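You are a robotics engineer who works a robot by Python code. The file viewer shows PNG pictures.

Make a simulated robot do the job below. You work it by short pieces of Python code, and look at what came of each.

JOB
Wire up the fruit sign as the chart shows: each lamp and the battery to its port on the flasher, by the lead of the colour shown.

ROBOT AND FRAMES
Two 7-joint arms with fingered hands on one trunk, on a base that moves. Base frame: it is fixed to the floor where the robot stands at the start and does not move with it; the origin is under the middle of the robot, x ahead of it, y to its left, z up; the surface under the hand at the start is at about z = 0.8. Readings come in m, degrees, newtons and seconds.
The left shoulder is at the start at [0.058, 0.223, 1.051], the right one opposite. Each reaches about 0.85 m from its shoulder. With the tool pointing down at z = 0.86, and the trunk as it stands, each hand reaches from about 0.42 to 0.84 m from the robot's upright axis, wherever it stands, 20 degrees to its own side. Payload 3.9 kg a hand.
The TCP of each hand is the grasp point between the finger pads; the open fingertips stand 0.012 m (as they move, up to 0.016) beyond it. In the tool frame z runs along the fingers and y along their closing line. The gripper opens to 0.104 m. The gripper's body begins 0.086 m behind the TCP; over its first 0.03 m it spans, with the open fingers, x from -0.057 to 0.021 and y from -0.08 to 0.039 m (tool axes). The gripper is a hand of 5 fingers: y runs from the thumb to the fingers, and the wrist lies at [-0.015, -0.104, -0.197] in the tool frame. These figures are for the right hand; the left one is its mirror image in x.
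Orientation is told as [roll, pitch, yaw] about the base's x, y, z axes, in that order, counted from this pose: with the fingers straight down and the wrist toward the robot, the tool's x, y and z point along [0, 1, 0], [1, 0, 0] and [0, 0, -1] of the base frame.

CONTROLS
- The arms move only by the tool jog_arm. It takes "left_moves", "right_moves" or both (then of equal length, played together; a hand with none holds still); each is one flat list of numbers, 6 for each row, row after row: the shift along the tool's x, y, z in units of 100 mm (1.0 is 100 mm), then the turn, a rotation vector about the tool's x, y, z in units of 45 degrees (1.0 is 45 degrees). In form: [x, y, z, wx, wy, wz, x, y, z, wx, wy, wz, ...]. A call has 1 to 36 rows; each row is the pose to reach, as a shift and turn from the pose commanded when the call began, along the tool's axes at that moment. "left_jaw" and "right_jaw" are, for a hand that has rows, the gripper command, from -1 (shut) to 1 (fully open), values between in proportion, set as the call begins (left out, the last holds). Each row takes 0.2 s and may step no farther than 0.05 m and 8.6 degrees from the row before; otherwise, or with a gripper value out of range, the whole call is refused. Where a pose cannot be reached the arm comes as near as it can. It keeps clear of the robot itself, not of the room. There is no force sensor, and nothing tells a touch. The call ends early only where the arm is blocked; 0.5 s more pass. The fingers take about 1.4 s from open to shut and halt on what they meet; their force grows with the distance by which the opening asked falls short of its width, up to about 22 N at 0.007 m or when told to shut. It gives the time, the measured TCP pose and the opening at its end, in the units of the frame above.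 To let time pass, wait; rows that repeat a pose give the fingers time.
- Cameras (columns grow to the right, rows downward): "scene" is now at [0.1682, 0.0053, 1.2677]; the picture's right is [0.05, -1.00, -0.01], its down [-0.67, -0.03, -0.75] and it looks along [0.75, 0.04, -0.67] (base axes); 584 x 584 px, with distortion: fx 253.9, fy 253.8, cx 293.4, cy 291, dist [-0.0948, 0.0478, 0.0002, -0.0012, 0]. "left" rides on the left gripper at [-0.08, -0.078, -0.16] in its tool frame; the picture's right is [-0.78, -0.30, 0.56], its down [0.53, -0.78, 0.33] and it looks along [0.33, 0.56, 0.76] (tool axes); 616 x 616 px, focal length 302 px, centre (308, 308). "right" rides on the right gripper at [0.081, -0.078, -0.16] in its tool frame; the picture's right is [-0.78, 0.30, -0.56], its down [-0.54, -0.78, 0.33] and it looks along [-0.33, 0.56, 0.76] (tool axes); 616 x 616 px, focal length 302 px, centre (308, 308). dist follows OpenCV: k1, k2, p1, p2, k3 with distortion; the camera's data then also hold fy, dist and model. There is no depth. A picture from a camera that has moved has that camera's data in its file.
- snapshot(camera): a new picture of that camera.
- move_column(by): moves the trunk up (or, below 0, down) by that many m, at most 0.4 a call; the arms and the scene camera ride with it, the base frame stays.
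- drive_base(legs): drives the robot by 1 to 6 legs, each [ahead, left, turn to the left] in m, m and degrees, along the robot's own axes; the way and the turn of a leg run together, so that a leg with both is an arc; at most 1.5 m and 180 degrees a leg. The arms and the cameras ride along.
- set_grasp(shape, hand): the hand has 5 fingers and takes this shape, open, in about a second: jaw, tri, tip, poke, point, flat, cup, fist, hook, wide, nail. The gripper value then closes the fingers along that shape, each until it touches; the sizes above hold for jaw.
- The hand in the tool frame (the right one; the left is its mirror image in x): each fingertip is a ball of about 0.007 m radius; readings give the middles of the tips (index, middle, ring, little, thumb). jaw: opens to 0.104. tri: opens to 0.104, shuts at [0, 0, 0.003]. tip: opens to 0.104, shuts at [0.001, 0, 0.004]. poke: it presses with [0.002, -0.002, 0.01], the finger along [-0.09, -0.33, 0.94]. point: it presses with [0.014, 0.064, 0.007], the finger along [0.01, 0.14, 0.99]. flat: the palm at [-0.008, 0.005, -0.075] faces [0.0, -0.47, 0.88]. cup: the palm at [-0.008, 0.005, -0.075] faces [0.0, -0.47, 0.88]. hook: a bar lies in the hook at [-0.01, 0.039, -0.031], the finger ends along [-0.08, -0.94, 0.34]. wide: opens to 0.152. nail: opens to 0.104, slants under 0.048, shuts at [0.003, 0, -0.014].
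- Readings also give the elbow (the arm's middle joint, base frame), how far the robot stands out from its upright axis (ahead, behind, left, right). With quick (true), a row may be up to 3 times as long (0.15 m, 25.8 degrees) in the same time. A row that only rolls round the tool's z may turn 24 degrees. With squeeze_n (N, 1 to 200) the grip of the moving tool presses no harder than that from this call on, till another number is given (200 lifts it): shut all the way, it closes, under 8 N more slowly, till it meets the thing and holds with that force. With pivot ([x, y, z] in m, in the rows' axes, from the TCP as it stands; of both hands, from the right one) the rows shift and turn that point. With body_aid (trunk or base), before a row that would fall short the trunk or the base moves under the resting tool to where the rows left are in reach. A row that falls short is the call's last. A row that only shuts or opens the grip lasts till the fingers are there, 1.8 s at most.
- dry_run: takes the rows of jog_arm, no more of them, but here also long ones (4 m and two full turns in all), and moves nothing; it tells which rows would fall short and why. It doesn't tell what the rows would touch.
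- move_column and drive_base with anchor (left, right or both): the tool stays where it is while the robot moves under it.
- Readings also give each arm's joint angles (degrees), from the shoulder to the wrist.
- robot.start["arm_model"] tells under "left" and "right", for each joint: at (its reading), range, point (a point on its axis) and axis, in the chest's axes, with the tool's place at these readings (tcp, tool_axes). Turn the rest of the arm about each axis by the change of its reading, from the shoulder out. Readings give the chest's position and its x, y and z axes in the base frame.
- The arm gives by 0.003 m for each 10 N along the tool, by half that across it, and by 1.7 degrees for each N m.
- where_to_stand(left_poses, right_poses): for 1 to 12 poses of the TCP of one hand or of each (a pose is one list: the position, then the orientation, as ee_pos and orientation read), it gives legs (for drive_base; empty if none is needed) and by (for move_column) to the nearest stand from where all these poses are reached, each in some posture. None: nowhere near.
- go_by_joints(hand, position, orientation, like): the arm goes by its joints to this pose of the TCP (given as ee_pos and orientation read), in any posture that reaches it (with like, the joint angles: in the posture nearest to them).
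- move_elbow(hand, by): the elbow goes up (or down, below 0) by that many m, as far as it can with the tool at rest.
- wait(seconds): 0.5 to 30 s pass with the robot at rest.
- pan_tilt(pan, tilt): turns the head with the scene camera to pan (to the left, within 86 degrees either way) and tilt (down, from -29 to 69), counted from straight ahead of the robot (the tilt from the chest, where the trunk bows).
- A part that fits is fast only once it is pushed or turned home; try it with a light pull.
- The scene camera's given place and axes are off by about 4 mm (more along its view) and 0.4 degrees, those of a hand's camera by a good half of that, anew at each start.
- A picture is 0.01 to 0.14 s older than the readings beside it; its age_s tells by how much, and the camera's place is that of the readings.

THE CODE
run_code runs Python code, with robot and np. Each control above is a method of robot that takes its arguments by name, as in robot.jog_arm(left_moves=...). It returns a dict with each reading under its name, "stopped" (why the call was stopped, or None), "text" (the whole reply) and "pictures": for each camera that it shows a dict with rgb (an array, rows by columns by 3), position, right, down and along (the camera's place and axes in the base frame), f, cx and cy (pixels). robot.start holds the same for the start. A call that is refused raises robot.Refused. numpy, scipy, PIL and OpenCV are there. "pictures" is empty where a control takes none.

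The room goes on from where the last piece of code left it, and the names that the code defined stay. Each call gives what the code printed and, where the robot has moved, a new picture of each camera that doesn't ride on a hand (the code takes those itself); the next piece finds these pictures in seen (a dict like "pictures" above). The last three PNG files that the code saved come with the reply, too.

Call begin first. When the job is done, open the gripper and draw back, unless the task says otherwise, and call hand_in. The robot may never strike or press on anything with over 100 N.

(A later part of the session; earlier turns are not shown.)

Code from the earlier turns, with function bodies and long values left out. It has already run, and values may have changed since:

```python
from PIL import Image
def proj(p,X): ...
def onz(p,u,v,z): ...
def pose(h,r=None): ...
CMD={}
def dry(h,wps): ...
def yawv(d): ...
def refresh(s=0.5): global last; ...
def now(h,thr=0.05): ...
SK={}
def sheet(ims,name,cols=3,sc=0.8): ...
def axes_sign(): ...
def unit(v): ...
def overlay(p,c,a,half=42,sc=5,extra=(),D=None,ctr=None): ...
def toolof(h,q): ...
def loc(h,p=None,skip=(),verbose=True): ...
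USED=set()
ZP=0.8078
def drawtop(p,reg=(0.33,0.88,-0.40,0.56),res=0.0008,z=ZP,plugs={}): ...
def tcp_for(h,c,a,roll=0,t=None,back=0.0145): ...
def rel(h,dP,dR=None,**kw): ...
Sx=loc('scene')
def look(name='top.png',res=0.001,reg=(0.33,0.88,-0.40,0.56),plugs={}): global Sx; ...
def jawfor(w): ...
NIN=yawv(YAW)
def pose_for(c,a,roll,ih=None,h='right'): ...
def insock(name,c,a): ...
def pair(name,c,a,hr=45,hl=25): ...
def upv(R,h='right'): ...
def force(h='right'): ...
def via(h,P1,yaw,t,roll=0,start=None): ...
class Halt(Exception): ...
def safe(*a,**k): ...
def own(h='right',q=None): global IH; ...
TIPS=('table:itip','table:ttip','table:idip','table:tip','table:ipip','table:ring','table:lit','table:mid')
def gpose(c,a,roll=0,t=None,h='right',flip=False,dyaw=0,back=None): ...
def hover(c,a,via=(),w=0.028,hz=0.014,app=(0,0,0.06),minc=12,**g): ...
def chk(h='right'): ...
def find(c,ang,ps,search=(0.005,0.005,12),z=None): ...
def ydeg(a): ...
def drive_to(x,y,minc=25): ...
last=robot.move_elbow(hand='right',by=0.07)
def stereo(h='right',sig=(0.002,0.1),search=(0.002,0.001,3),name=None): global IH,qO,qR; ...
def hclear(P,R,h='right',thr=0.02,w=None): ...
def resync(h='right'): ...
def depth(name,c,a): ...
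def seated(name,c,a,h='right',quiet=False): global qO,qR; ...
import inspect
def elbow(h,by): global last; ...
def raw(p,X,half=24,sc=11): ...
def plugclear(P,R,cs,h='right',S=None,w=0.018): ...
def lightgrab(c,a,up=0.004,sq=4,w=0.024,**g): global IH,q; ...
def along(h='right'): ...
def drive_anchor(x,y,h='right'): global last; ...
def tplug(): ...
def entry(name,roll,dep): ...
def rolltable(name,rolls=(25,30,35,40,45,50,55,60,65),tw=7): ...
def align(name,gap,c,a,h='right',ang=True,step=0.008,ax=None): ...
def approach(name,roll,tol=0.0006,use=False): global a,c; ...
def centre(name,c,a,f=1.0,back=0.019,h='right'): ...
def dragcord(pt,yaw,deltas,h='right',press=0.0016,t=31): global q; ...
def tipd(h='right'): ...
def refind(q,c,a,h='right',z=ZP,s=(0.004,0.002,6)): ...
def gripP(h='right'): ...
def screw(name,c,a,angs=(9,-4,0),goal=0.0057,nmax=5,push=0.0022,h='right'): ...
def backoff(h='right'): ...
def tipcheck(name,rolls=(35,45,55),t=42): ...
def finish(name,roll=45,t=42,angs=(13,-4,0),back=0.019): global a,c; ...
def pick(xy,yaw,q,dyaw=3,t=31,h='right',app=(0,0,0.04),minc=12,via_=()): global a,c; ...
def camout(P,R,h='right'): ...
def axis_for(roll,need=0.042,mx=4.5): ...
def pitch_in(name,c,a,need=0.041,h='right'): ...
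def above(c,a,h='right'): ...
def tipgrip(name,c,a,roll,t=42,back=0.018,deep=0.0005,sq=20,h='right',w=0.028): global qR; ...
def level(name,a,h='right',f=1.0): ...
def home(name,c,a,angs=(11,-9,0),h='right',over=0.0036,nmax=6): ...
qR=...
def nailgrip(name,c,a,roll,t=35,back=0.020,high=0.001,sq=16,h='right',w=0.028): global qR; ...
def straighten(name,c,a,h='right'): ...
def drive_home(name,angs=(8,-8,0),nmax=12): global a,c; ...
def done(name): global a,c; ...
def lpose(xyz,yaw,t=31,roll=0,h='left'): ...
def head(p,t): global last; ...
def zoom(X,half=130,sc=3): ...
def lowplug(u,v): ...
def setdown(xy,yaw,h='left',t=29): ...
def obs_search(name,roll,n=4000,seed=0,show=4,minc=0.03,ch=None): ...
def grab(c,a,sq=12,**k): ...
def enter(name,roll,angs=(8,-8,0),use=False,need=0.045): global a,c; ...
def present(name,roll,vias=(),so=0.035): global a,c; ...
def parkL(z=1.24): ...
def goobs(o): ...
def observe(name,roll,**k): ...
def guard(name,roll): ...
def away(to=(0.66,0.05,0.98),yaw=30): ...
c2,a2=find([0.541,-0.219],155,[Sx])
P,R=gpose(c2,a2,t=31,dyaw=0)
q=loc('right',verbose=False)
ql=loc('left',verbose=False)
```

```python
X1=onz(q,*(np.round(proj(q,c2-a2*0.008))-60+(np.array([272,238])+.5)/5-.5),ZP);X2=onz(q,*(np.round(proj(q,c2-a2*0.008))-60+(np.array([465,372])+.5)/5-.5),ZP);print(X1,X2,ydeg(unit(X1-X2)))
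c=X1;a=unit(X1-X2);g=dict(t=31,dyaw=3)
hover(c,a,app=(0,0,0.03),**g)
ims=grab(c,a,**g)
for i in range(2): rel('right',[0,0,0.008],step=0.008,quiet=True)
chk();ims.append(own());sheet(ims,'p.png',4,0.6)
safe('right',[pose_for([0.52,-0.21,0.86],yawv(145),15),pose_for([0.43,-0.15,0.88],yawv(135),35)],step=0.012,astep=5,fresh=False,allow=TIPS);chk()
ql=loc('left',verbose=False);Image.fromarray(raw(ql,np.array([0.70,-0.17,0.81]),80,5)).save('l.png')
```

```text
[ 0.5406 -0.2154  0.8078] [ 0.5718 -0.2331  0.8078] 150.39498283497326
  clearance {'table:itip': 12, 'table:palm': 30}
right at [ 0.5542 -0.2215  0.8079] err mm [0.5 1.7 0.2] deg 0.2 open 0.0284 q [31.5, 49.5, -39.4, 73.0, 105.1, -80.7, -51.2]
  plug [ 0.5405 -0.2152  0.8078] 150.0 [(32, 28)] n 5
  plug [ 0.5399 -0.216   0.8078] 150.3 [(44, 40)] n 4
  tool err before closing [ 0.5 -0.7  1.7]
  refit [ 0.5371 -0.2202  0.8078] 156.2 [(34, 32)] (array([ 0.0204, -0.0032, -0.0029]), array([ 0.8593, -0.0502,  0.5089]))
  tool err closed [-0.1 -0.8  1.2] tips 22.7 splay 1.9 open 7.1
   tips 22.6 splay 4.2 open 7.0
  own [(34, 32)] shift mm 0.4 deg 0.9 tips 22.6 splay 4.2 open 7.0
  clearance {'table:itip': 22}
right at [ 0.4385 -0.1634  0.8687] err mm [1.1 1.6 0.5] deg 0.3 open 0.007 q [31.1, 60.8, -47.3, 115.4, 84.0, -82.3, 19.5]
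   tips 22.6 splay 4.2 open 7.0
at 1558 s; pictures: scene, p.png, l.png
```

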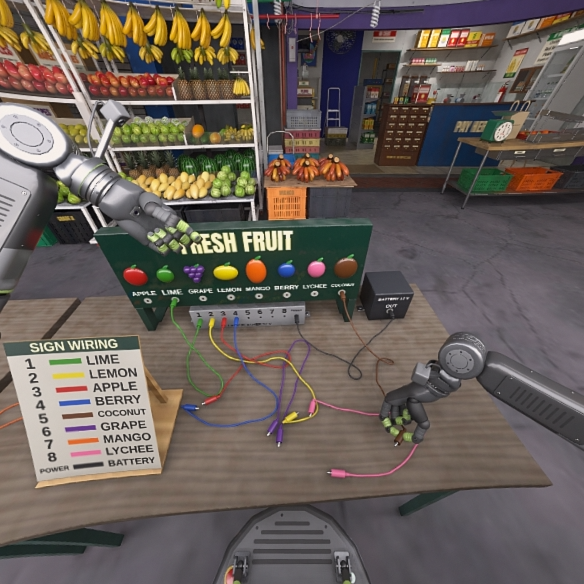

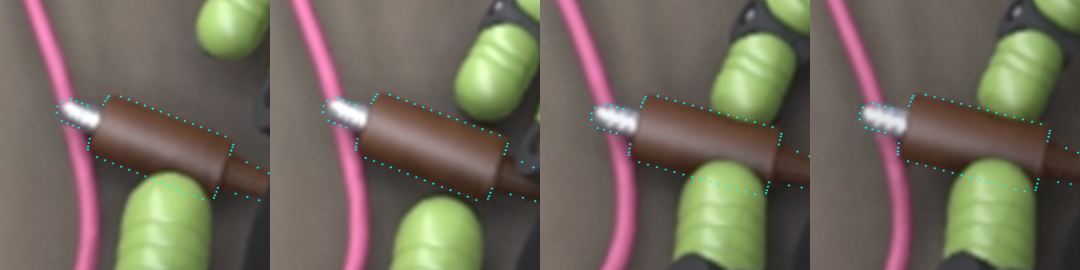

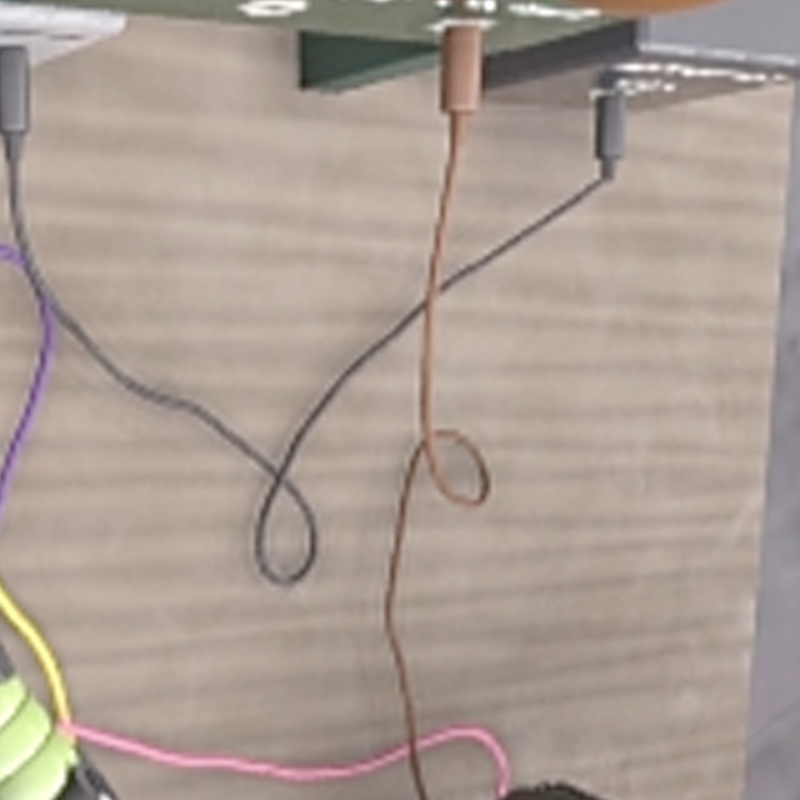

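```python
name='p5';ROLL=45
safe('right',[pose_for([0.52,-0.08,0.91],yawv(100),ROLL),pose_for([0.63,-0.02,0.92],yawv(60),ROLL),pose_for([0.71,0.0,0.90],yawv(25),ROLL),pose_for([0.74,0.0,0.89],NIN,ROLL)],step=0.015,astep=5,fresh=False,allow=TIPS);own()
drive_to(0.17,0.22);chk()
drive_anchor(0.17,0.36);chk()
observe(name,ROLL)
present(name,ROLL);guard(name,ROLL);look()
```

```text
right at [0.7243 0.0065 0.8798] err mm [0.6 0.3 0.5] deg 0.4 open 0.0071 q [45.2, 18.4, -49.8, 90.4, 31.2, -89.3, 157.2]
  own [(33, 24)] shift mm 0.3 deg 0.3 tips 22.6 splay 4.2 open 7.1
base [0.1668, 0.2166, -0.2] None {} {}
   tips 22.6 splay 4.2 open 7.1
base [0.1746, 0.3661, -0.1] None {} {} [39.6, 36.2, -40.6, 95.6, 41.2, -84.1, 145.7]
   tips 22.6 splay 4.2 open 7.1
  obs 0.353 [0.622 0.445 0.896] [-57.  46. -14.] stereo 76 los 14 clear 34 [474.  88.]
  obs 0.361 [0.611 0.428 0.916] [-70.  54. -15.] stereo 78 los 13 clear 31 [466. 111.]
  obs 0.366 [0.652 0.445 0.901] [-62.  42. -12.] stereo 77 los 13 clear 43 [455. 162.]
  obs 0.369 [0.63  0.404 0.942] [-86.  45. -26.] stereo 77 los 13 clear 32 [370. 154.]
  obs 0.371 [0.619 0.451 0.91 ] [-57.  42. -15.] stereo 75 los 15 clear 34 [444. 102.]
  obs 0.378 [0.682 0.382 0.992] [-36.  37.  20.] stereo 54 los 24 clear 34 [444. 251.]
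  cands 171 {'strut2fore': 2, 'chartfore': 77}
  clearance {'chart:fore': 30}
{'chart:fore': 31}
  clearance {'table:idip': 13, 'lamps:cam': 31, 'in_p4:ttip': 22}
right at [0.7598 0.2083 0.8375] err mm [2.9 0.2 0.1] deg 0.3 open 0.0071 q [42.3, 26.0, -44.4, 82.3, 35.5, -78.8, 144.7]
  own [(33, 31)] shift mm 0.1 deg 0.5 tips 22.6 splay 4.2 open 7.1
  stereo [(33, 31), (31, 24)] (6, 5) moved [ 0.2 -0.5  1.4] deg 5.9 t 25.5 [ 0.0206 -0.0039 -0.004 ] tips 22.6 splay 4.2 open 7.1
tip: gap 22.6 right -0.1 up 4.9 mm; axis right 2.7 up 5.4 deg
  entry clearance {'table:idip': 16, 'table:ipip': 17, 'sign:cam': 12, 'lamps:cam': 3, 'flasher:tip': 18, 'flasher:ttip': 20, 'in_p4:tip': 15, 'in_p4:ttip': 17}
Traceback (most recent call last):
  File "code215", line 6, in <module>
    present(name,ROLL);guard(name,ROLL);look()
                       ~~~~~^^^^^^^^^^^
  File "code208", line 3, in guard
    if any(v<6 for k,v in hc.items() if k.endswith('cam')) or any(v<2 for k,v in hc.items()): raise Halt('entry too tight')
                                                                                              ^^^^^^^^^^^^^^^^^^^^^^^^^^^^^
Halt: entry too tight
at 1575 s; pictures: scene, b.png
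```

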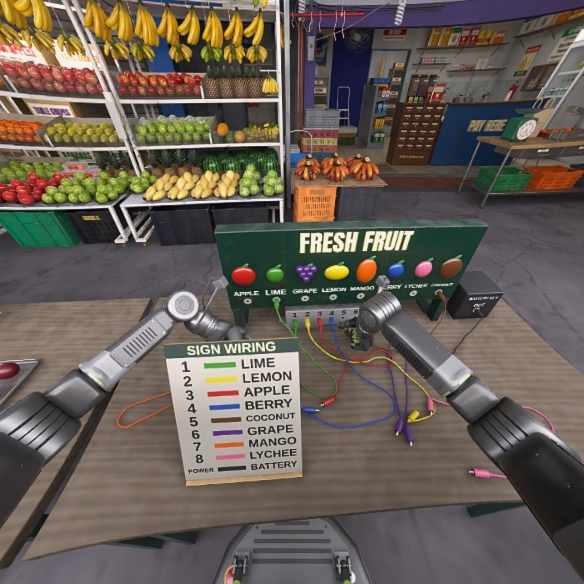

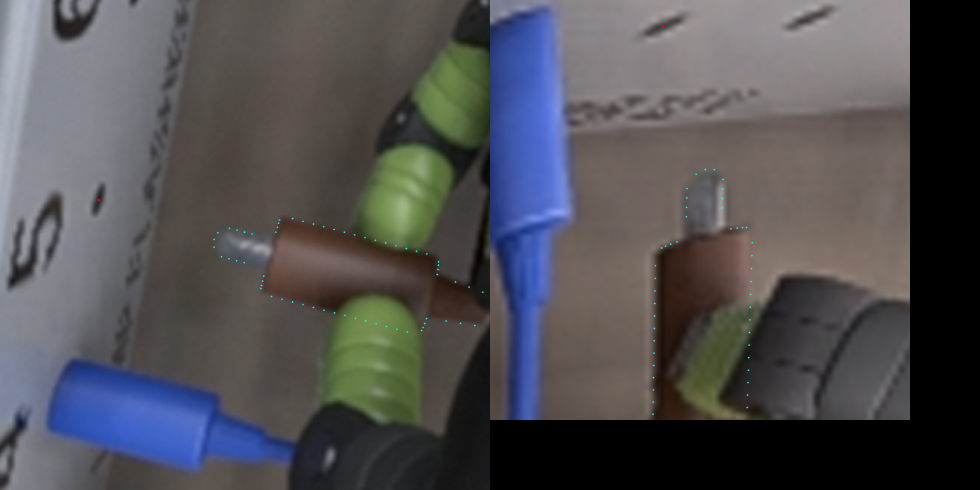

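```python
axis_for.__defaults__=(0.042,9.0)
def enter(name,roll,angs=(8,-8,0),use=False,need=0.045):
    global c,a
    guard(name,roll)
    ok=approach(name,roll,use=use);ims=pair(name,c,a,40,22)
    if not ok: sheet(ims,'a.png',2,0.8);raise Halt('not aligned')
    gap=-depth(name,c,a)
    resync();rel('right',NIN*(gap+0.0028),step=0.002,quiet=True);refresh(.5)
    c,a=stereo(search=None,name=name);print(insock(name,c,a),force())
    sheet(ims+pair(name,c,a,40,22),'b.png',4,0.5)
    if depth(name,c,a)<0.0013: raise Halt('pin not in')
    for k in range(3):
        pitch_in(name,c,a,need=need);c,a=seated(name,c,a)
        gp,P,R=gripP()
        if depth(name,c,a)<0.0013: raise Halt('pin came out')
        if abs((c-a*0.02-SK[name])@upv(R))<0.001 and camout(P,R)-(0.0065-depth(name,c,a))>need-0.004: break
    drive_home(name,angs);print(hclear(*toolof('right',qR)))
ROLL=48
enter(name,ROLL,angs=(6,-9,0));done(name)
```

```text
entry clearance {'table:ipip': 12, 'table:idip': 13, 'lamps:cam': 17, 'flasher:tip': 18, 'flasher:ttip': 20, 'in_p4:tip': 14, 'in_p4:ttip': 16}
  stereo [(33, 23), (33, 29)] (6, 5) moved [-0.1  0.1  0. ] deg 0.4 t 25.7 [ 0.0204 -0.004  -0.004 ] tips 22.6 splay 4.2 open 7.1
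   tip: gap 9.5 right -0.2 up -0.5 mm; axis right 5.7 up 6.6 deg
  stereo [(33, 26), (36, 34)] (5, 4) moved [0.  0.1 0.2] deg 0.4 t 25.5 [ 0.0205 -0.0042 -0.004 ] tips 22.6 splay 4.2 open 7.1
   tip: gap 3.3 right 0.3 up 0.9 mm; axis right 5.7 up 7.0 deg
  stereo [(32, 27), (36, 30)] (5, 4) moved [-0.1  0.1 -0. ] deg 0.2 t 25.6 [ 0.0203 -0.0042 -0.004 ] tips 22.6 splay 4.2 open 7.1
   tip: gap 2.6 right 0.0 up -0.2 mm; axis right 5.5 up 7.0 deg
  stereo [(31, 26), (35, 34)] (5, 4) moved [-0.1 -0.   0.2] deg 0.9 t 24.8 [ 0.0203 -0.0044 -0.0042] tips 22.6 splay 4.2 open 7.1
tip: gap -1.5 right 0.1 up 0.4 mm; axis right 5.8 up 7.9 deg cmd-actual mm: fwd 1.1 up -0.1 side 0.1 | N fwd 6 up 1 side 1
   pitch_in: shift 4.8, +2.8 deg
   depth 2.0 axis r 3.5 u 6.6 [(33, 27), (35, 30)] grip back 20.3 above 2.1 tips 22.6 splay 3.7 open 7.0 cmd-actual mm: fwd 0.7 up 1.2 side -0.2 
   pitch_in: shift 3.3, +0.5 deg
   depth 1.8 axis r -1.6 u 0.5 [(33, 28), (36, 34)] grip back 20.6 above 1.9 tips 22.6 splay 3.7 open 6.5 cmd-actual mm: fwd 1.2 up 0.8 side 0.1 
   depth 3.5 axis r -1.4 u 1.0 [(32, 28), (36, 31)] grip back 20.0 above 2.2 tips 22.6 splay 3.7 open 6.6 cmd-actual mm: fwd 0.7 up 0.5 side -0.0 
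   depth 4.7 axis r -1.6 u 1.0 [(31, 24), (35, 33)] grip back 19.7 above 2.4 tips 22.6 splay 3.7 open 6.9 cmd-actual mm: fwd 1.3 up 0.2 side 0.2 
   depth 5.4 axis r -0.5 u 1.6 [(30, 24), (36, 33)] grip back 19.6 above 2.7 tips 22.6 splay 3.7 open 6.7 cmd-actual mm: fwd 2.3 up 0.5 side 0.3 
   depth 6.0 axis r -1.1 u 2.0 [(27, 23), (36, 30)] grip back 19.6 above 2.3 tips 23.7 splay 5.4 open 6.7 cmd-actual mm: fwd 2.0 up 0.3 side 0.1 
{'table:ipip': 14, 'table:idip': 16, 'flasher:tip': 14, 'flasher:ttip': 15, 'in_p4:tip': 19, 'in_p4:ttip': 20}
Traceback (most recent call last):
  File "code216", line 19, in <module>
    enter(name,ROLL,angs=(6,-9,0));done(name)
    ~~~~~^^^^^^^^^^^^^^^^^^^^^^^^^
  File "code216", line 17, in enter
    drive_home(name,angs);print(hclear(*toolof('right',qR)))
    ~~~~~~~~~~^^^^^^^^^^^
  File "code182", line 10, in drive_home
    sheet(pair2(c,a),'a.png',2,0.9);raise Halt('homing stopped %s'%hc)
                                    ^^^^^^^^^^^^^^^^^^^^^^^^^^^^^^^^^^
Halt: homing stopped {'table:ipip': 14, 'table:idip': 16, 'flasher:tip': 14, 'flasher:ttip': 15, 'in_p4:tip': 19, 'in_p4:ttip': 20}
at 1596 s; pictures: scene, b.png, a.png
```

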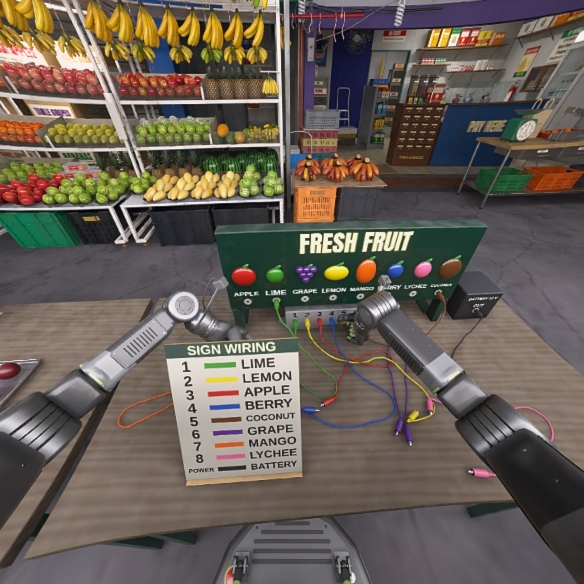

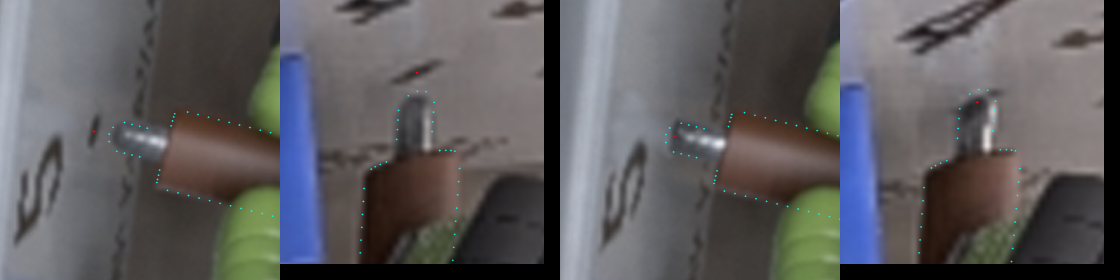

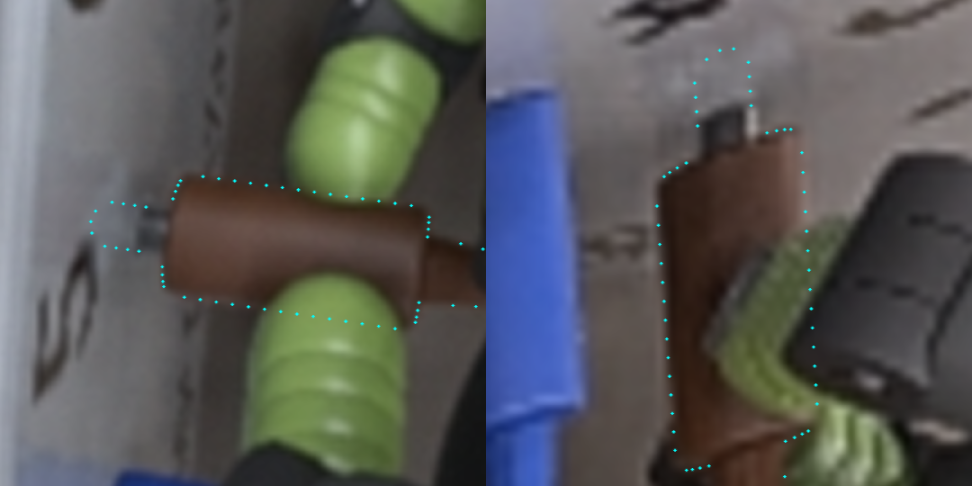

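```python
exec(inspect.getsource(drive_home).replace('>0.005','>0.0075'));exec(inspect.getsource(screw).replace('>0.005 or','>0.0075 or'))
drive_home(name,(6,-9,0));print(hclear(*toolof('right',qR)));done(name)
```

```text
depth 6.4 axis r -1.3 u 1.8 [(26, 21), (35, 31)] grip back 19.3 above 2.4 tips 23.7 splay 5.4 open 6.7 cmd-actual mm: fwd 2.3 up 0.1 side 0.1 
   depth 7.3 axis r -0.3 u 2.2 [(24, 22), (36, 32)] grip back 18.7 above 3.0 tips 23.6 splay 4.8 open 6.7 cmd-actual mm: fwd 1.5 up 0.3 side 0.4 
   depth 8.4 axis r -0.7 u 1.7 [(26, 20), (35, 30)] grip back 18.8 above 3.1 tips 23.6 splay 4.8 open 6.6 cmd-actual mm: fwd 1.9 up -0.0 side 0.4 
   depth 9.4 axis r -0.8 u 2.6 [(26, 24), (37, 29)] grip back 18.5 above 3.3 tips 23.6 splay 4.8 open 6.6 cmd-actual mm: fwd 1.8 up -0.1 side 0.3 
   depth 10.3 axis r -0.3 u 2.1 [(25, 24), (38, 30)] grip back 18.1 above 3.1 tips 24.1 splay 4.6 open 6.9 cmd-actual mm: fwd 1.9 up -0.1 side 0.4 
   depth 10.3 axis r 0.3 u 1.5 [(26, 24), (34, 29)] grip back 17.8 above 3.2 tips 22.6 splay 4.7 open 7.2 cmd-actual mm: fwd 2.4 up -0.0 side 0.5 
{'table:ipip': 15, 'table:idip': 17, 'lamps:cam': 16, 'flasher:tip': 8, 'flasher:ttip': 9, 'in_p4:tip': 19}
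   depth 10.1 axis r 2.0 u 1.3 [(30, 29), (48, 44)] grip back 18.9 above 18.3 tips 43.8 splay 0.3 open 27.9 cmd-actual mm: fwd 0.5 up 0.5 side -0.4
at 1619 s; pictures: scene, a.png
```

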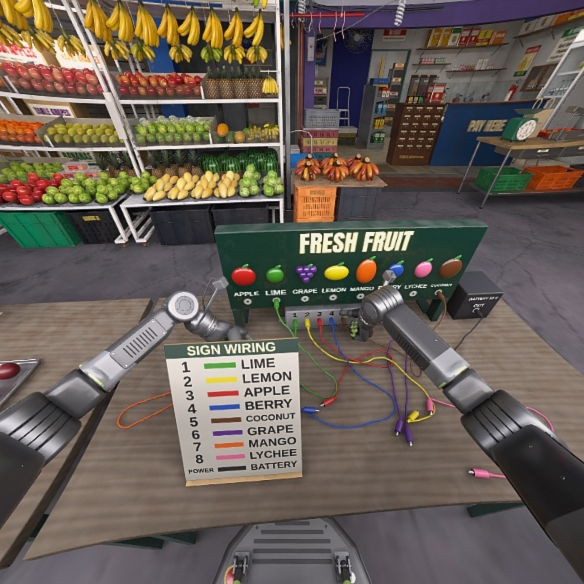

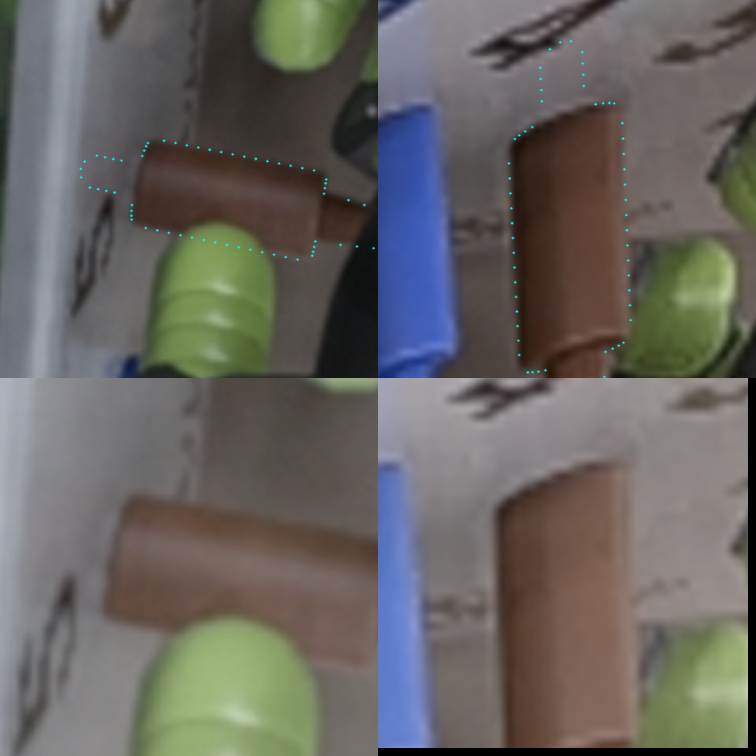

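```python
away((0.62,-0.10,1.0),100)
q=loc('right');Image.fromarray(drawtop(q,(0.36,0.85,-0.15,0.40),res=0.0005)).save('t.png');look(res=0.0008,reg=(0.33,0.88,-0.42,0.40))
```

```text
clearance {'table:idip': 23, 'sign:tip': 23, 'lamps:cam': 30, 'flasher:tip': 22, 'in_p4:ttip': 33, 'in_p5:ttip': 14}
right at [ 0.6185 -0.1004  0.9988] err mm [-1.5 -0.4 -1.2] deg 0.4 open 0.0285 q [24.5, 77.7, -20.2, 79.9, 117.1, -63.5, -14.0]
  loc right 8 of 8 [-0.9  1.1 -0.4] [-0.03 -0.02 -0.06]
at 1626 s; pictures: scene, t.png, top.png
```

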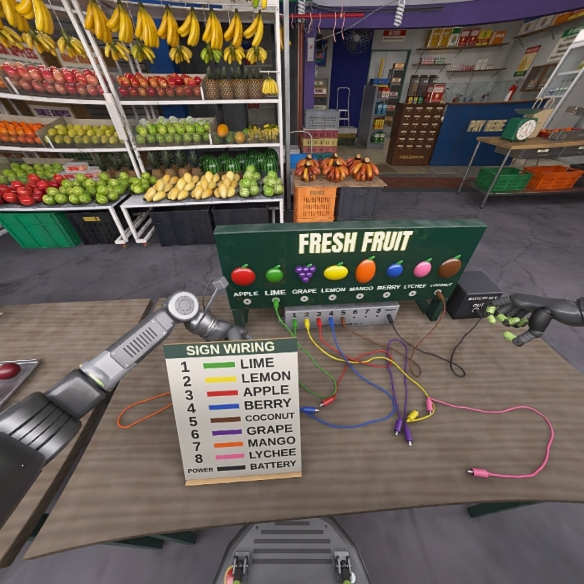

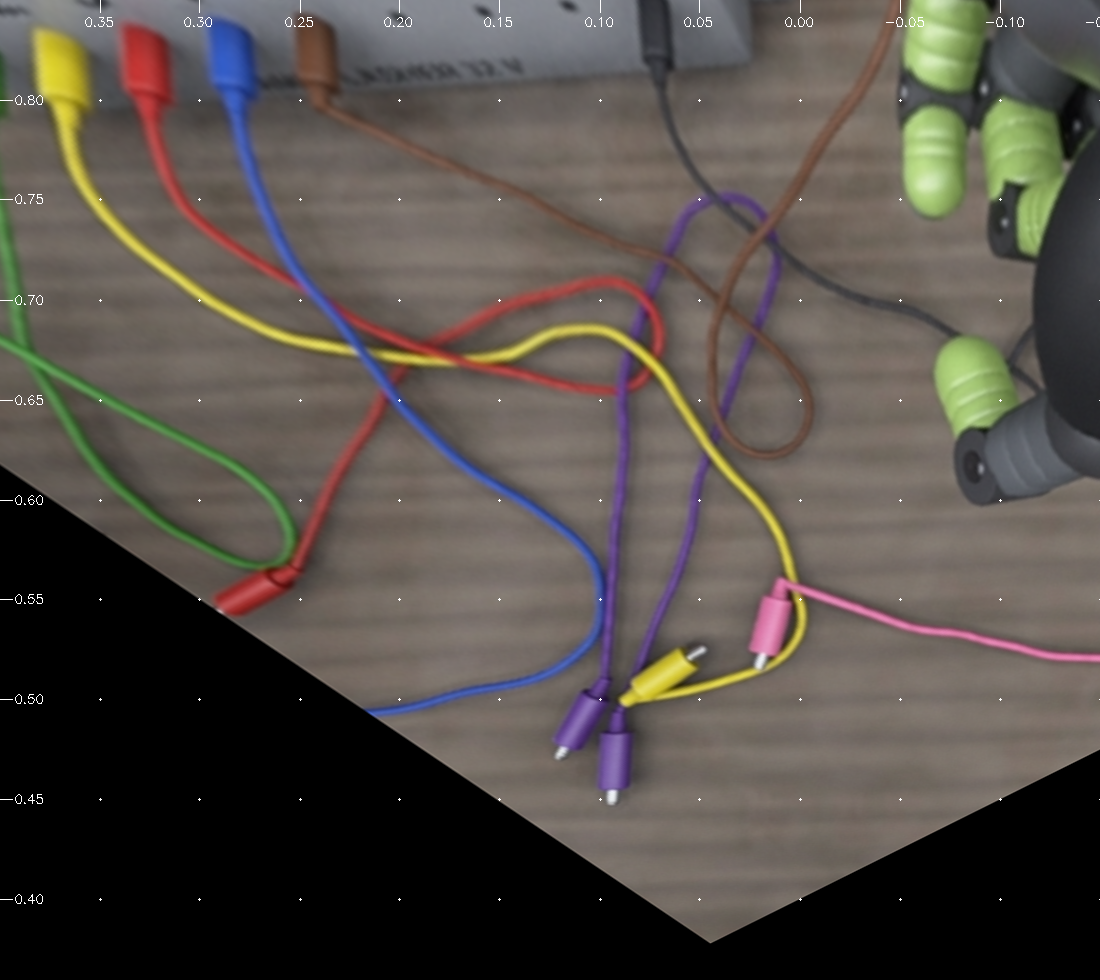

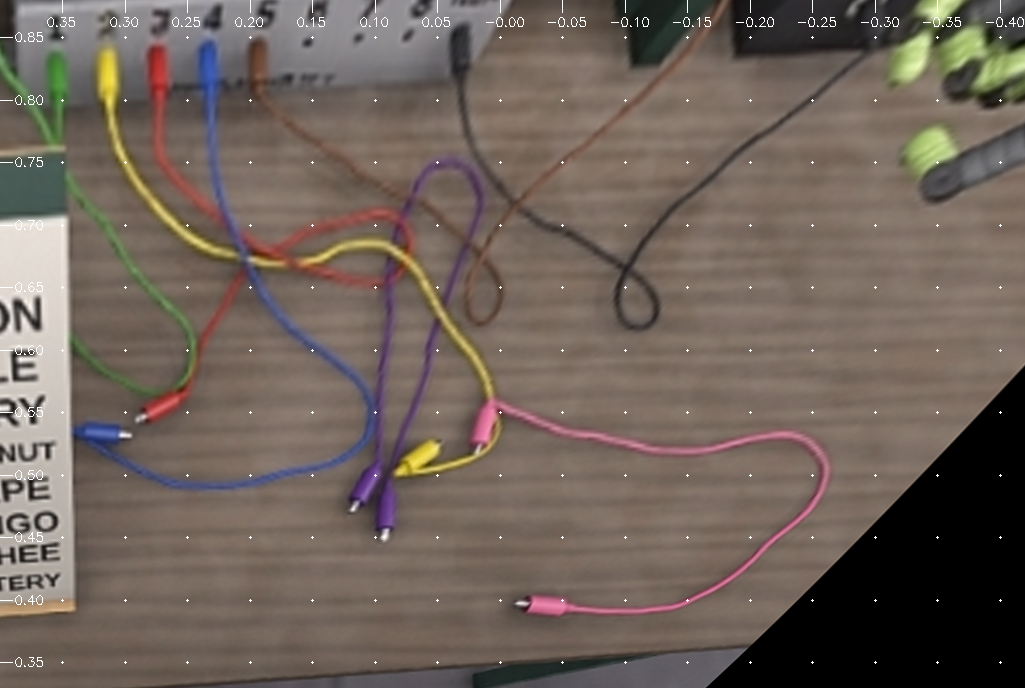

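```python
pt=(0.5345,-0.070);P,R=tcp_for('right',[*pt,ZP],yawv(78),0,31,0)
safe('right',via('right',P+[0,-0.01,0.06],78,31,0)+[(P+[0,0,0.018],R)],allow=TIPS,step=0.025)
q=loc('right');Image.fromarray(drawtop(q,(0.45,0.65,-0.16,0.10),res=0.0005,z=0.803,plugs={'g':(np.array([*pt,0]),yawv(78))})).save('t0.png')
print(dry('right',[(P+[0.0,-0.11,0],R)])[:100])
```

```text
clearance {'table:itip': 16, 'table:palm': 34}
right at [ 0.536  -0.0632  0.8139] err mm [0.4 1.7 2.2] deg 0.2 open 0.0285 q [-29.0, 57.4, 13.3, 99.1, 86.3, -35.0, 6.1]
  loc right 3 of 3 [0.5 0.5 0.7] [-0.03  0.02  0.01]
every row is in reach
right fingertips at the last pose, as now bent (base frame): [[0.554, -0.186,
at 1629 s; pictures: scene, t0.png
```

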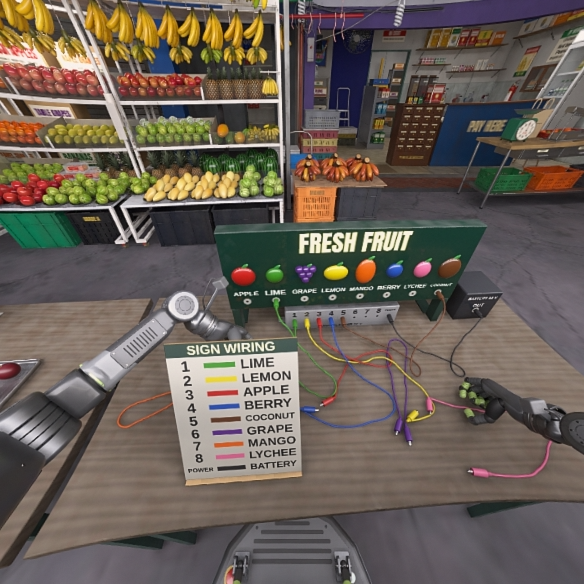

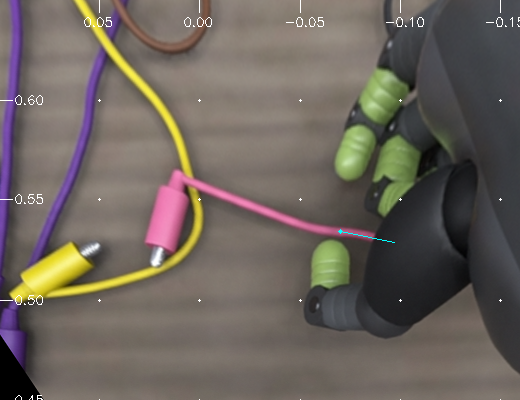

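```python
ims=dragcord(pt,78,[(0.008,-0.06),(0.012,-0.06)])
rel('right',[0,0,0.08],quiet=True);q=loc('right')
Image.fromarray(drawtop(q,(0.38,0.72,-0.25,0.2),res=0.0005)).save('t.png')
```

```text
err [0. 1. 1.] tips 13.8 splay 0.8 open 0.1
  loc right 5 of 5 [0.1 0.2 0.7] [-0.01  0.    0.03]
at 1644 s; pictures: scene, t.png
```

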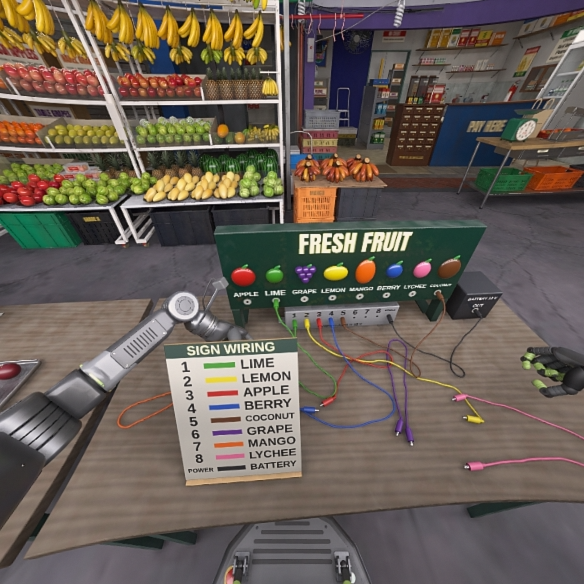

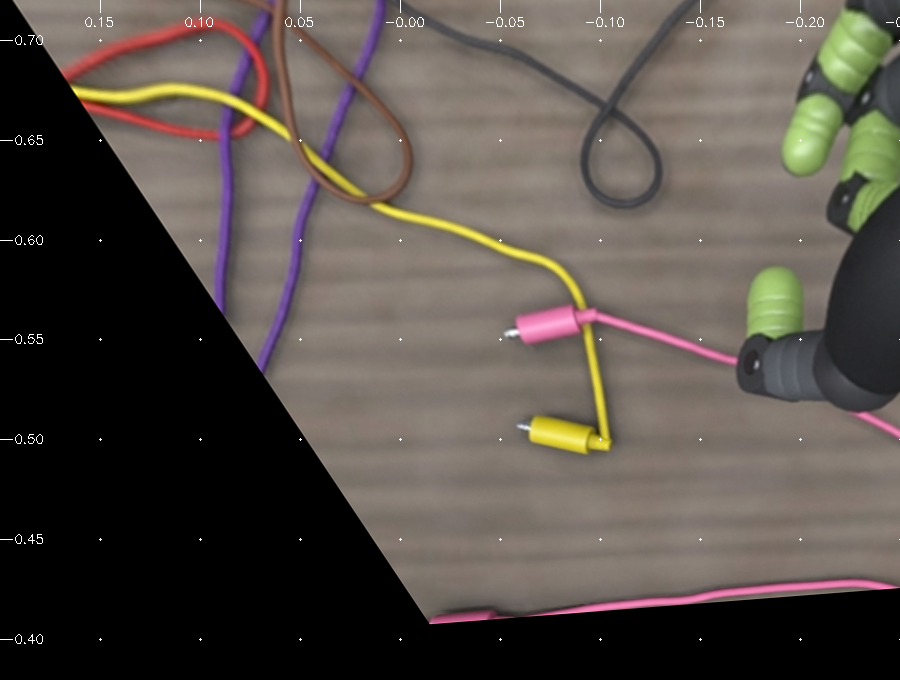

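```python
cp,ap=find([0.554,-0.060],100,[q]);cy,ay=find([0.505,-0.066],80,[q])
for dy in (15,25,35): print(dy,plugclear(*gpose(cp,ap,t=31,dyaw=dy,back=0.016),[(cy,ay)]))
head(-35,42);look(res=0.0008,reg=(0.30,0.88,-0.55,0.2))
```

```text
found [ 0.555  -0.0612  0.8078] yaw 102.7 [(48, 45)]
found [ 0.5059 -0.0677  0.8078] yaw 77.3 [(50, 48)]
15 [('tip', np.float64(5.5))]
25 [('tip', np.float64(12.0))]
35 [('tip', np.float64(19.4))]
at 1646 s; pictures: scene, top.png
```

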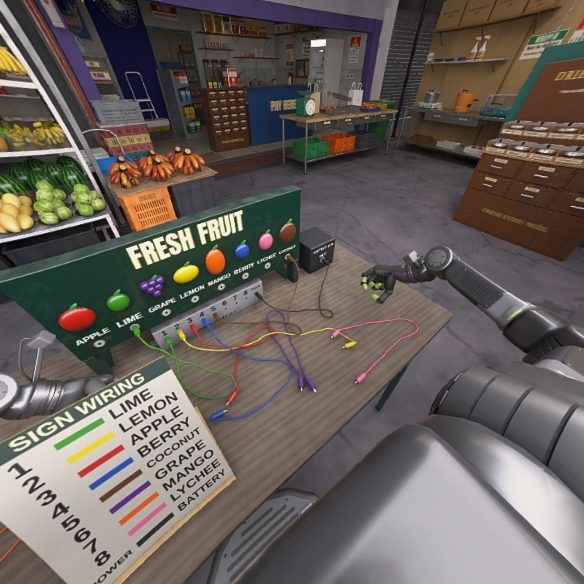

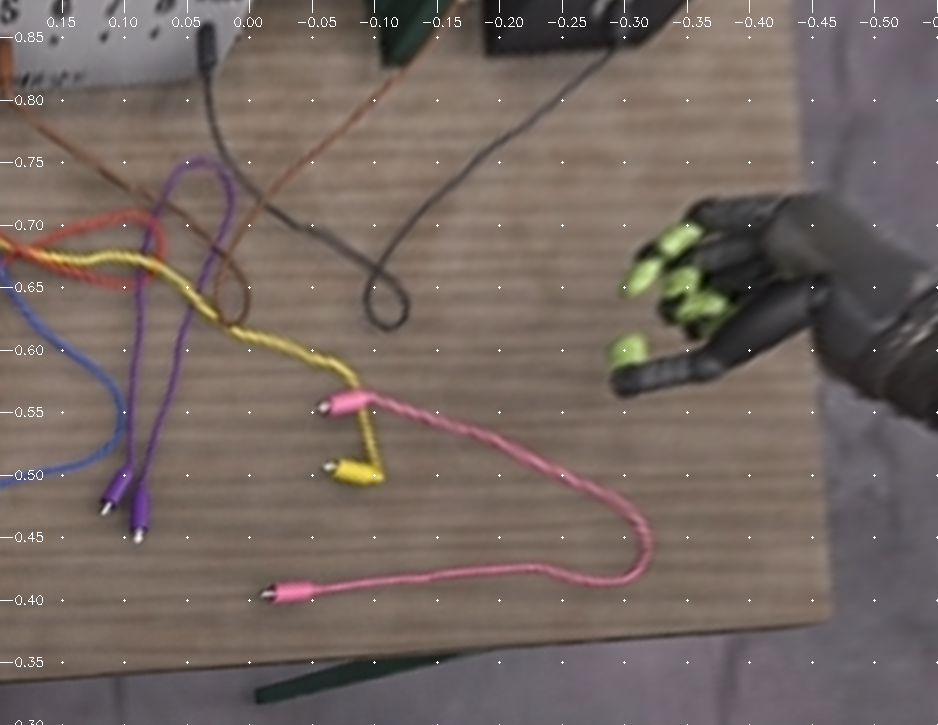

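```python
head(-10,42)
g=dict(t=31,dyaw=18,back=0.016)
P,R=gpose(cp,ap,**g)
hover(cp,ap,via=via('right',P+[0,-0.02,0.08],ydeg(ap)+18,31,0),hz=0.02,app=(0,0,0.05),**g)
exec(inspect.getsource(lightgrab).replace("q=loc(h,verbose=False);Pt,Rt=toolof(h,q);a=unit(Rz(g.get('dyaw',0)*0.7)@a)\n    c,a,D,info=fitplug([q],c,a,z=ZP,occ=occl(h,q),search=(0.004,0.004,15));IH=(Rt.T@(c-Pt),Rt.T@a)","c,a=refit(h,back=g.get('back',0.016),search=(0.005,0.003,12))"))
ims=lightgrab(cp,ap,up=0.002,sq=8,**g);sheet(ims,'p.png',3,0.7)
for i in range(3): rel('right',[0,-0.002,0.008],step=0.008,quiet=True)
chk()
safe('right',[lpose([0.59,-0.15,0.85],95,31,0,'right'),lpose([0.665,-0.25,0.835],50,31,0,'right')],step=0.015,astep=5,allow=TIPS,fresh=False);chk()
setdown((0.665,-0.25),50,'right',31)
look(res=0.0008,reg=(0.30,0.88,-0.50,0.3))
```

```text
clearance {'table:itip': 18}
right at [ 0.5577 -0.073   0.8125] err mm [ 1.8 -0.7 -1.2] deg 0.1 open 0.0286 q [12.6, 55.7, -9.7, 65.3, 105.4, -76.2, -45.7]
[ 0.5555 -0.0612  0.8078] 103.07373482676945 [(28, 28)]
[-0.7 -0.5  2.8] tips 39.7 splay 0.3 open 26.1
  refit [ 0.5469 -0.0613  0.8078] 119.3 [(33, 30)] (array([ 0.0181, -0.0017, -0.0024]), array([0.8574, 0.0344, 0.5135]))
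(array([ 0.0181, -0.0017, -0.0024]), array([0.8574, 0.0344, 0.5135])) [(28, 28)] tips 23.2 splay 0.6 open 7.4
   tips 23.2 splay 0.6 open 7.4
  clearance {'table:itip': 25}
right at [ 0.6704 -0.2471  0.8232] err mm [ 2.  -1.1  2.3] deg 0.4 open 0.0074 q [15.3, 58.6, -11.3, 58.0, 81.7, -34.7, 16.3]
   tips 23.2 splay 0.6 open 7.4
  clearance {'table:itip': 18}
at 1668 s; pictures: scene, p.png, top.png
```

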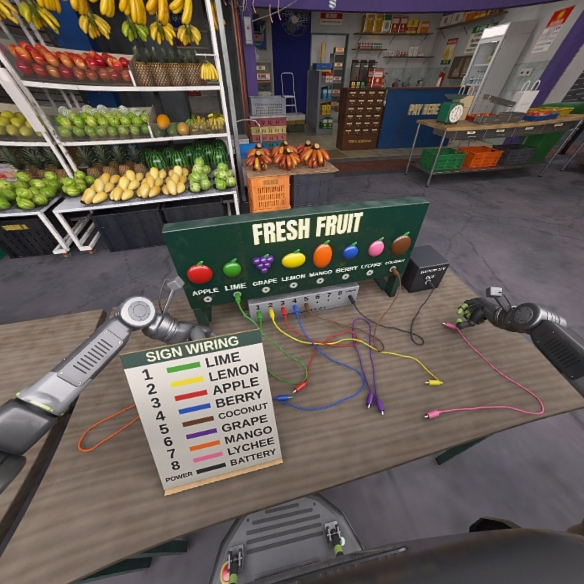

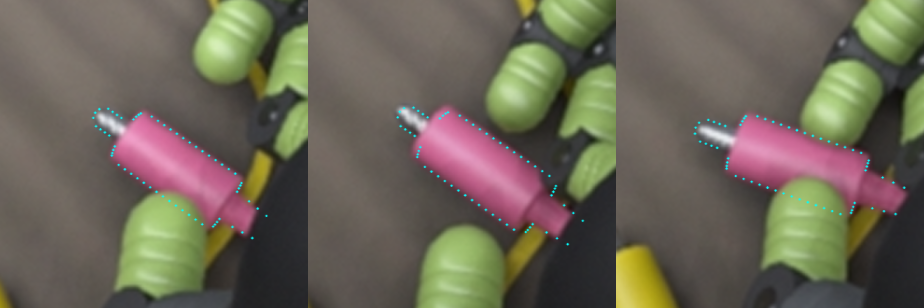

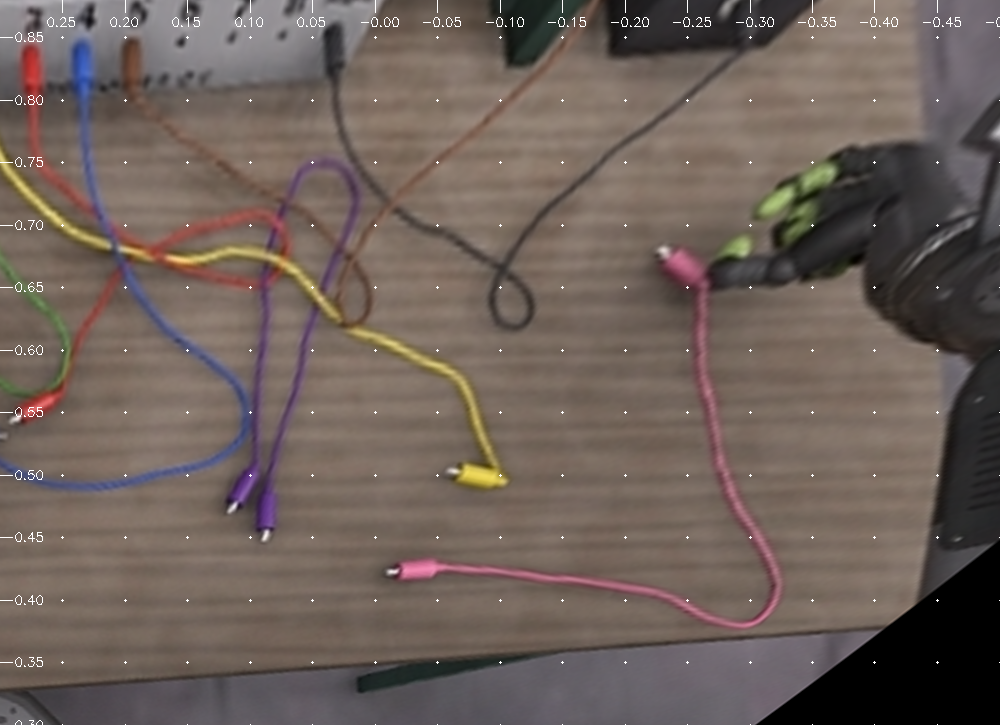

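```python
head(0,40);name='lemon';ROLL=50
observe(name,ROLL)
c,a=find([0.502,-0.066],85,[Sx]);P,R=gpose(c,a,t=31,dyaw=8)
safe('right',[(pose('right')[0]+[0,0,0.03],pose('right')[1])]+via('right',P+[0,-0.01,0.07],ydeg(a)+8,31,0,start=(pose('right')[0]+[0,0,0.03],pose('right')[1])),step=0.025)
q=loc('right',verbose=False);pick(c[:2],ydeg(a),q,dyaw=6)
present(name,ROLL,[pose_for([0.50,-0.03,0.87],yawv(90),20),pose_for([0.52,0.07,0.90],yawv(80),40),pose_for([0.60,0.16,0.93],yawv(50),ROLL),pose_for([0.70,0.22,0.94],yawv(20),ROLL)])
look(res=0.0008,reg=(0.33,0.88,-0.42,0.40))
```

```text
obs 0.273 [0.614 0.406 0.94 ] [-89.  52. -33.] stereo 93 los 54 clear 30 [467.  67.]
  obs 0.287 [0.638 0.406 0.921] [-83.  46. -19.] stereo 95 los 48 clear 32 [470. 149.]
  obs 0.288 [0.647 0.425 0.965] [-73.  36. -32.] stereo 84 los 77 clear 35 [373. 115.]
  obs 0.288 [0.624 0.428 0.919] [-66.  29. -30.] stereo 89 los 65 clear 35 [381.  65.]
  obs 0.291 [0.665 0.414 0.998] [-43.  47.  11.] stereo 70 los 90 clear 31 [477. 190.]
  obs 0.292 [0.668 0.443 0.922] [-60.  39.  -6.] stereo 88 los 66 clear 34 [505. 176.]
  cands 469 {'strut2fore': 4, 'chartfore': 99, 'reach': 3}
  clearance {'chart:fore': 31}
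{'sign:cam': 47, 'lamps:cam': 47, 'chart:fore': 30, 'strut:tip': 46, 'strut2:fore': 47}
found [ 0.5023 -0.0708  0.8078] yaw 75.3 [(48, 38)]
right at [ 0.497  -0.0964  0.8629] err mm [-0.8 -1.  -0.8] deg 0.4 open 0.0273 q [-43.6, 58.7, 32.1, 101.7, 99.8, -43.0, -6.5]
found [ 0.5028 -0.0655  0.8078] yaw 77.5 [(39, 35)]
  clearance {'table:itip': 12, 'table:palm': 30}
right at [ 0.5006 -0.0763  0.808 ] err mm [1.6 4.1 0.3] deg 0.4 open 0.0293 q [-35.5, 57.2, 18.4, 96.7, 100.0, -37.6, -11.6]
  plug [ 0.5029 -0.0653  0.8078] 77.3 [(29, 29)] n 3
  plug [ 0.5015 -0.065   0.8078] 77.1 [(47, 46)] n 3
  tool err before closing [ 3.2 -1.9  2. ]
  refit [ 0.5078 -0.0709  0.8078] 72.3 [(33, 31)] (array([ 0.0156,  0.0054, -0.0044]), array([0.8417, 0.1858, 0.5069]))
  tool err closed [ 3.7 -1.5  2.2] tips 26.9 splay -0.1 open 15.5
  -- regrip
  plug [ 0.5096 -0.069   0.8078] 74.6 [(40, 39)] n 3
  plug [ 0.5095 -0.0695  0.8078] 78.0 [(44, 44)] n 3
  tool err before closing [ 2.  -1.1  3.1]
  refit [ 0.5127 -0.0758  0.8078] 75.4 [(29, 26)] (array([ 0.0144,  0.0038, -0.0046]), array([0.8478, 0.146 , 0.5099]))
  tool err closed [ 2.1 -1.   2.8] tips 25.5 splay -1.4 open 14.0
  -- regrip
  plug [ 0.5082 -0.0748  0.8078] 93.8 [(37, 37)] n 3
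  plug [ 0.5096 -0.0739  0.8078] 93.9 [(45, 42)] n 3
  tool err before closing [1.2 0.1 2.7]
  refit [ 0.5131 -0.0802  0.8078] 93.6 [(22, 18)] (array([ 0.0134,  0.0032, -0.0056]), array([0.8528, 0.1071, 0.5111]))
  tool err closed [ 1.5 -0.1  2.5] tips 25.3 splay 1.6 open 14.1
  -- regrip
Traceback (most recent call last):
  File "code223", line 5, in <module>
    q=loc('right',verbose=False);pick(c[:2],ydeg(a),q,dyaw=6)
                                 ~~~~^^^^^^^^^^^^^^^^^^^^^^^^
  File "code165", line 5, in pick
    ims=grab(c,a,**g)
  File "code200", line 8, in grab
    raise Halt('no grip')
Halt: no grip
at 1703 s; pictures: scene
```

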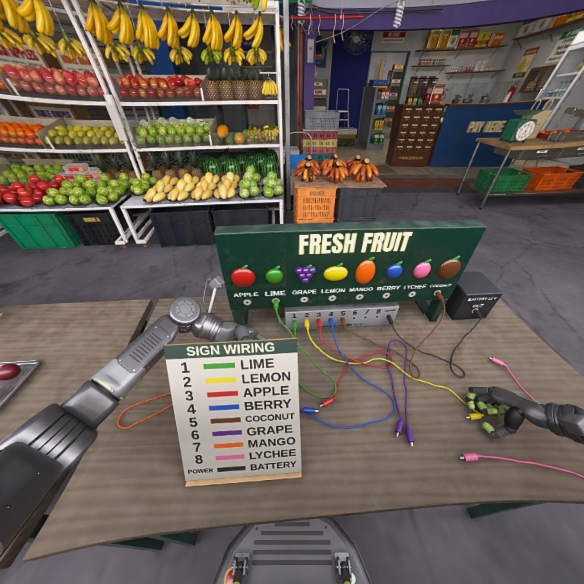

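```python
q=loc('right',verbose=False);c,a,i=refind(q,np.array([0.513,-0.078,ZP]),yawv(93))
Image.fromarray(overlay(q,c,a,100,4)).save('a.png');print(now('right'),last['right_joint angles'],last['right_elbow'])
rel('right',[0,0,0.05],quiet=True);look(res=0.0005,reg=(0.38,0.68,-0.3,0.1))
```

```text
plug [ 0.5091 -0.0759  0.8078] 97.1 [(44, 42)] n 3
{'table:itip': 7, 'table:palm': 25} [-20.0, 57.8, 11.1, 83.1, 108.0, -55.7, -32.1] [0.1441, -0.1419, 1.0508]
at 1704 s; pictures: scene, a.png, top.png
```

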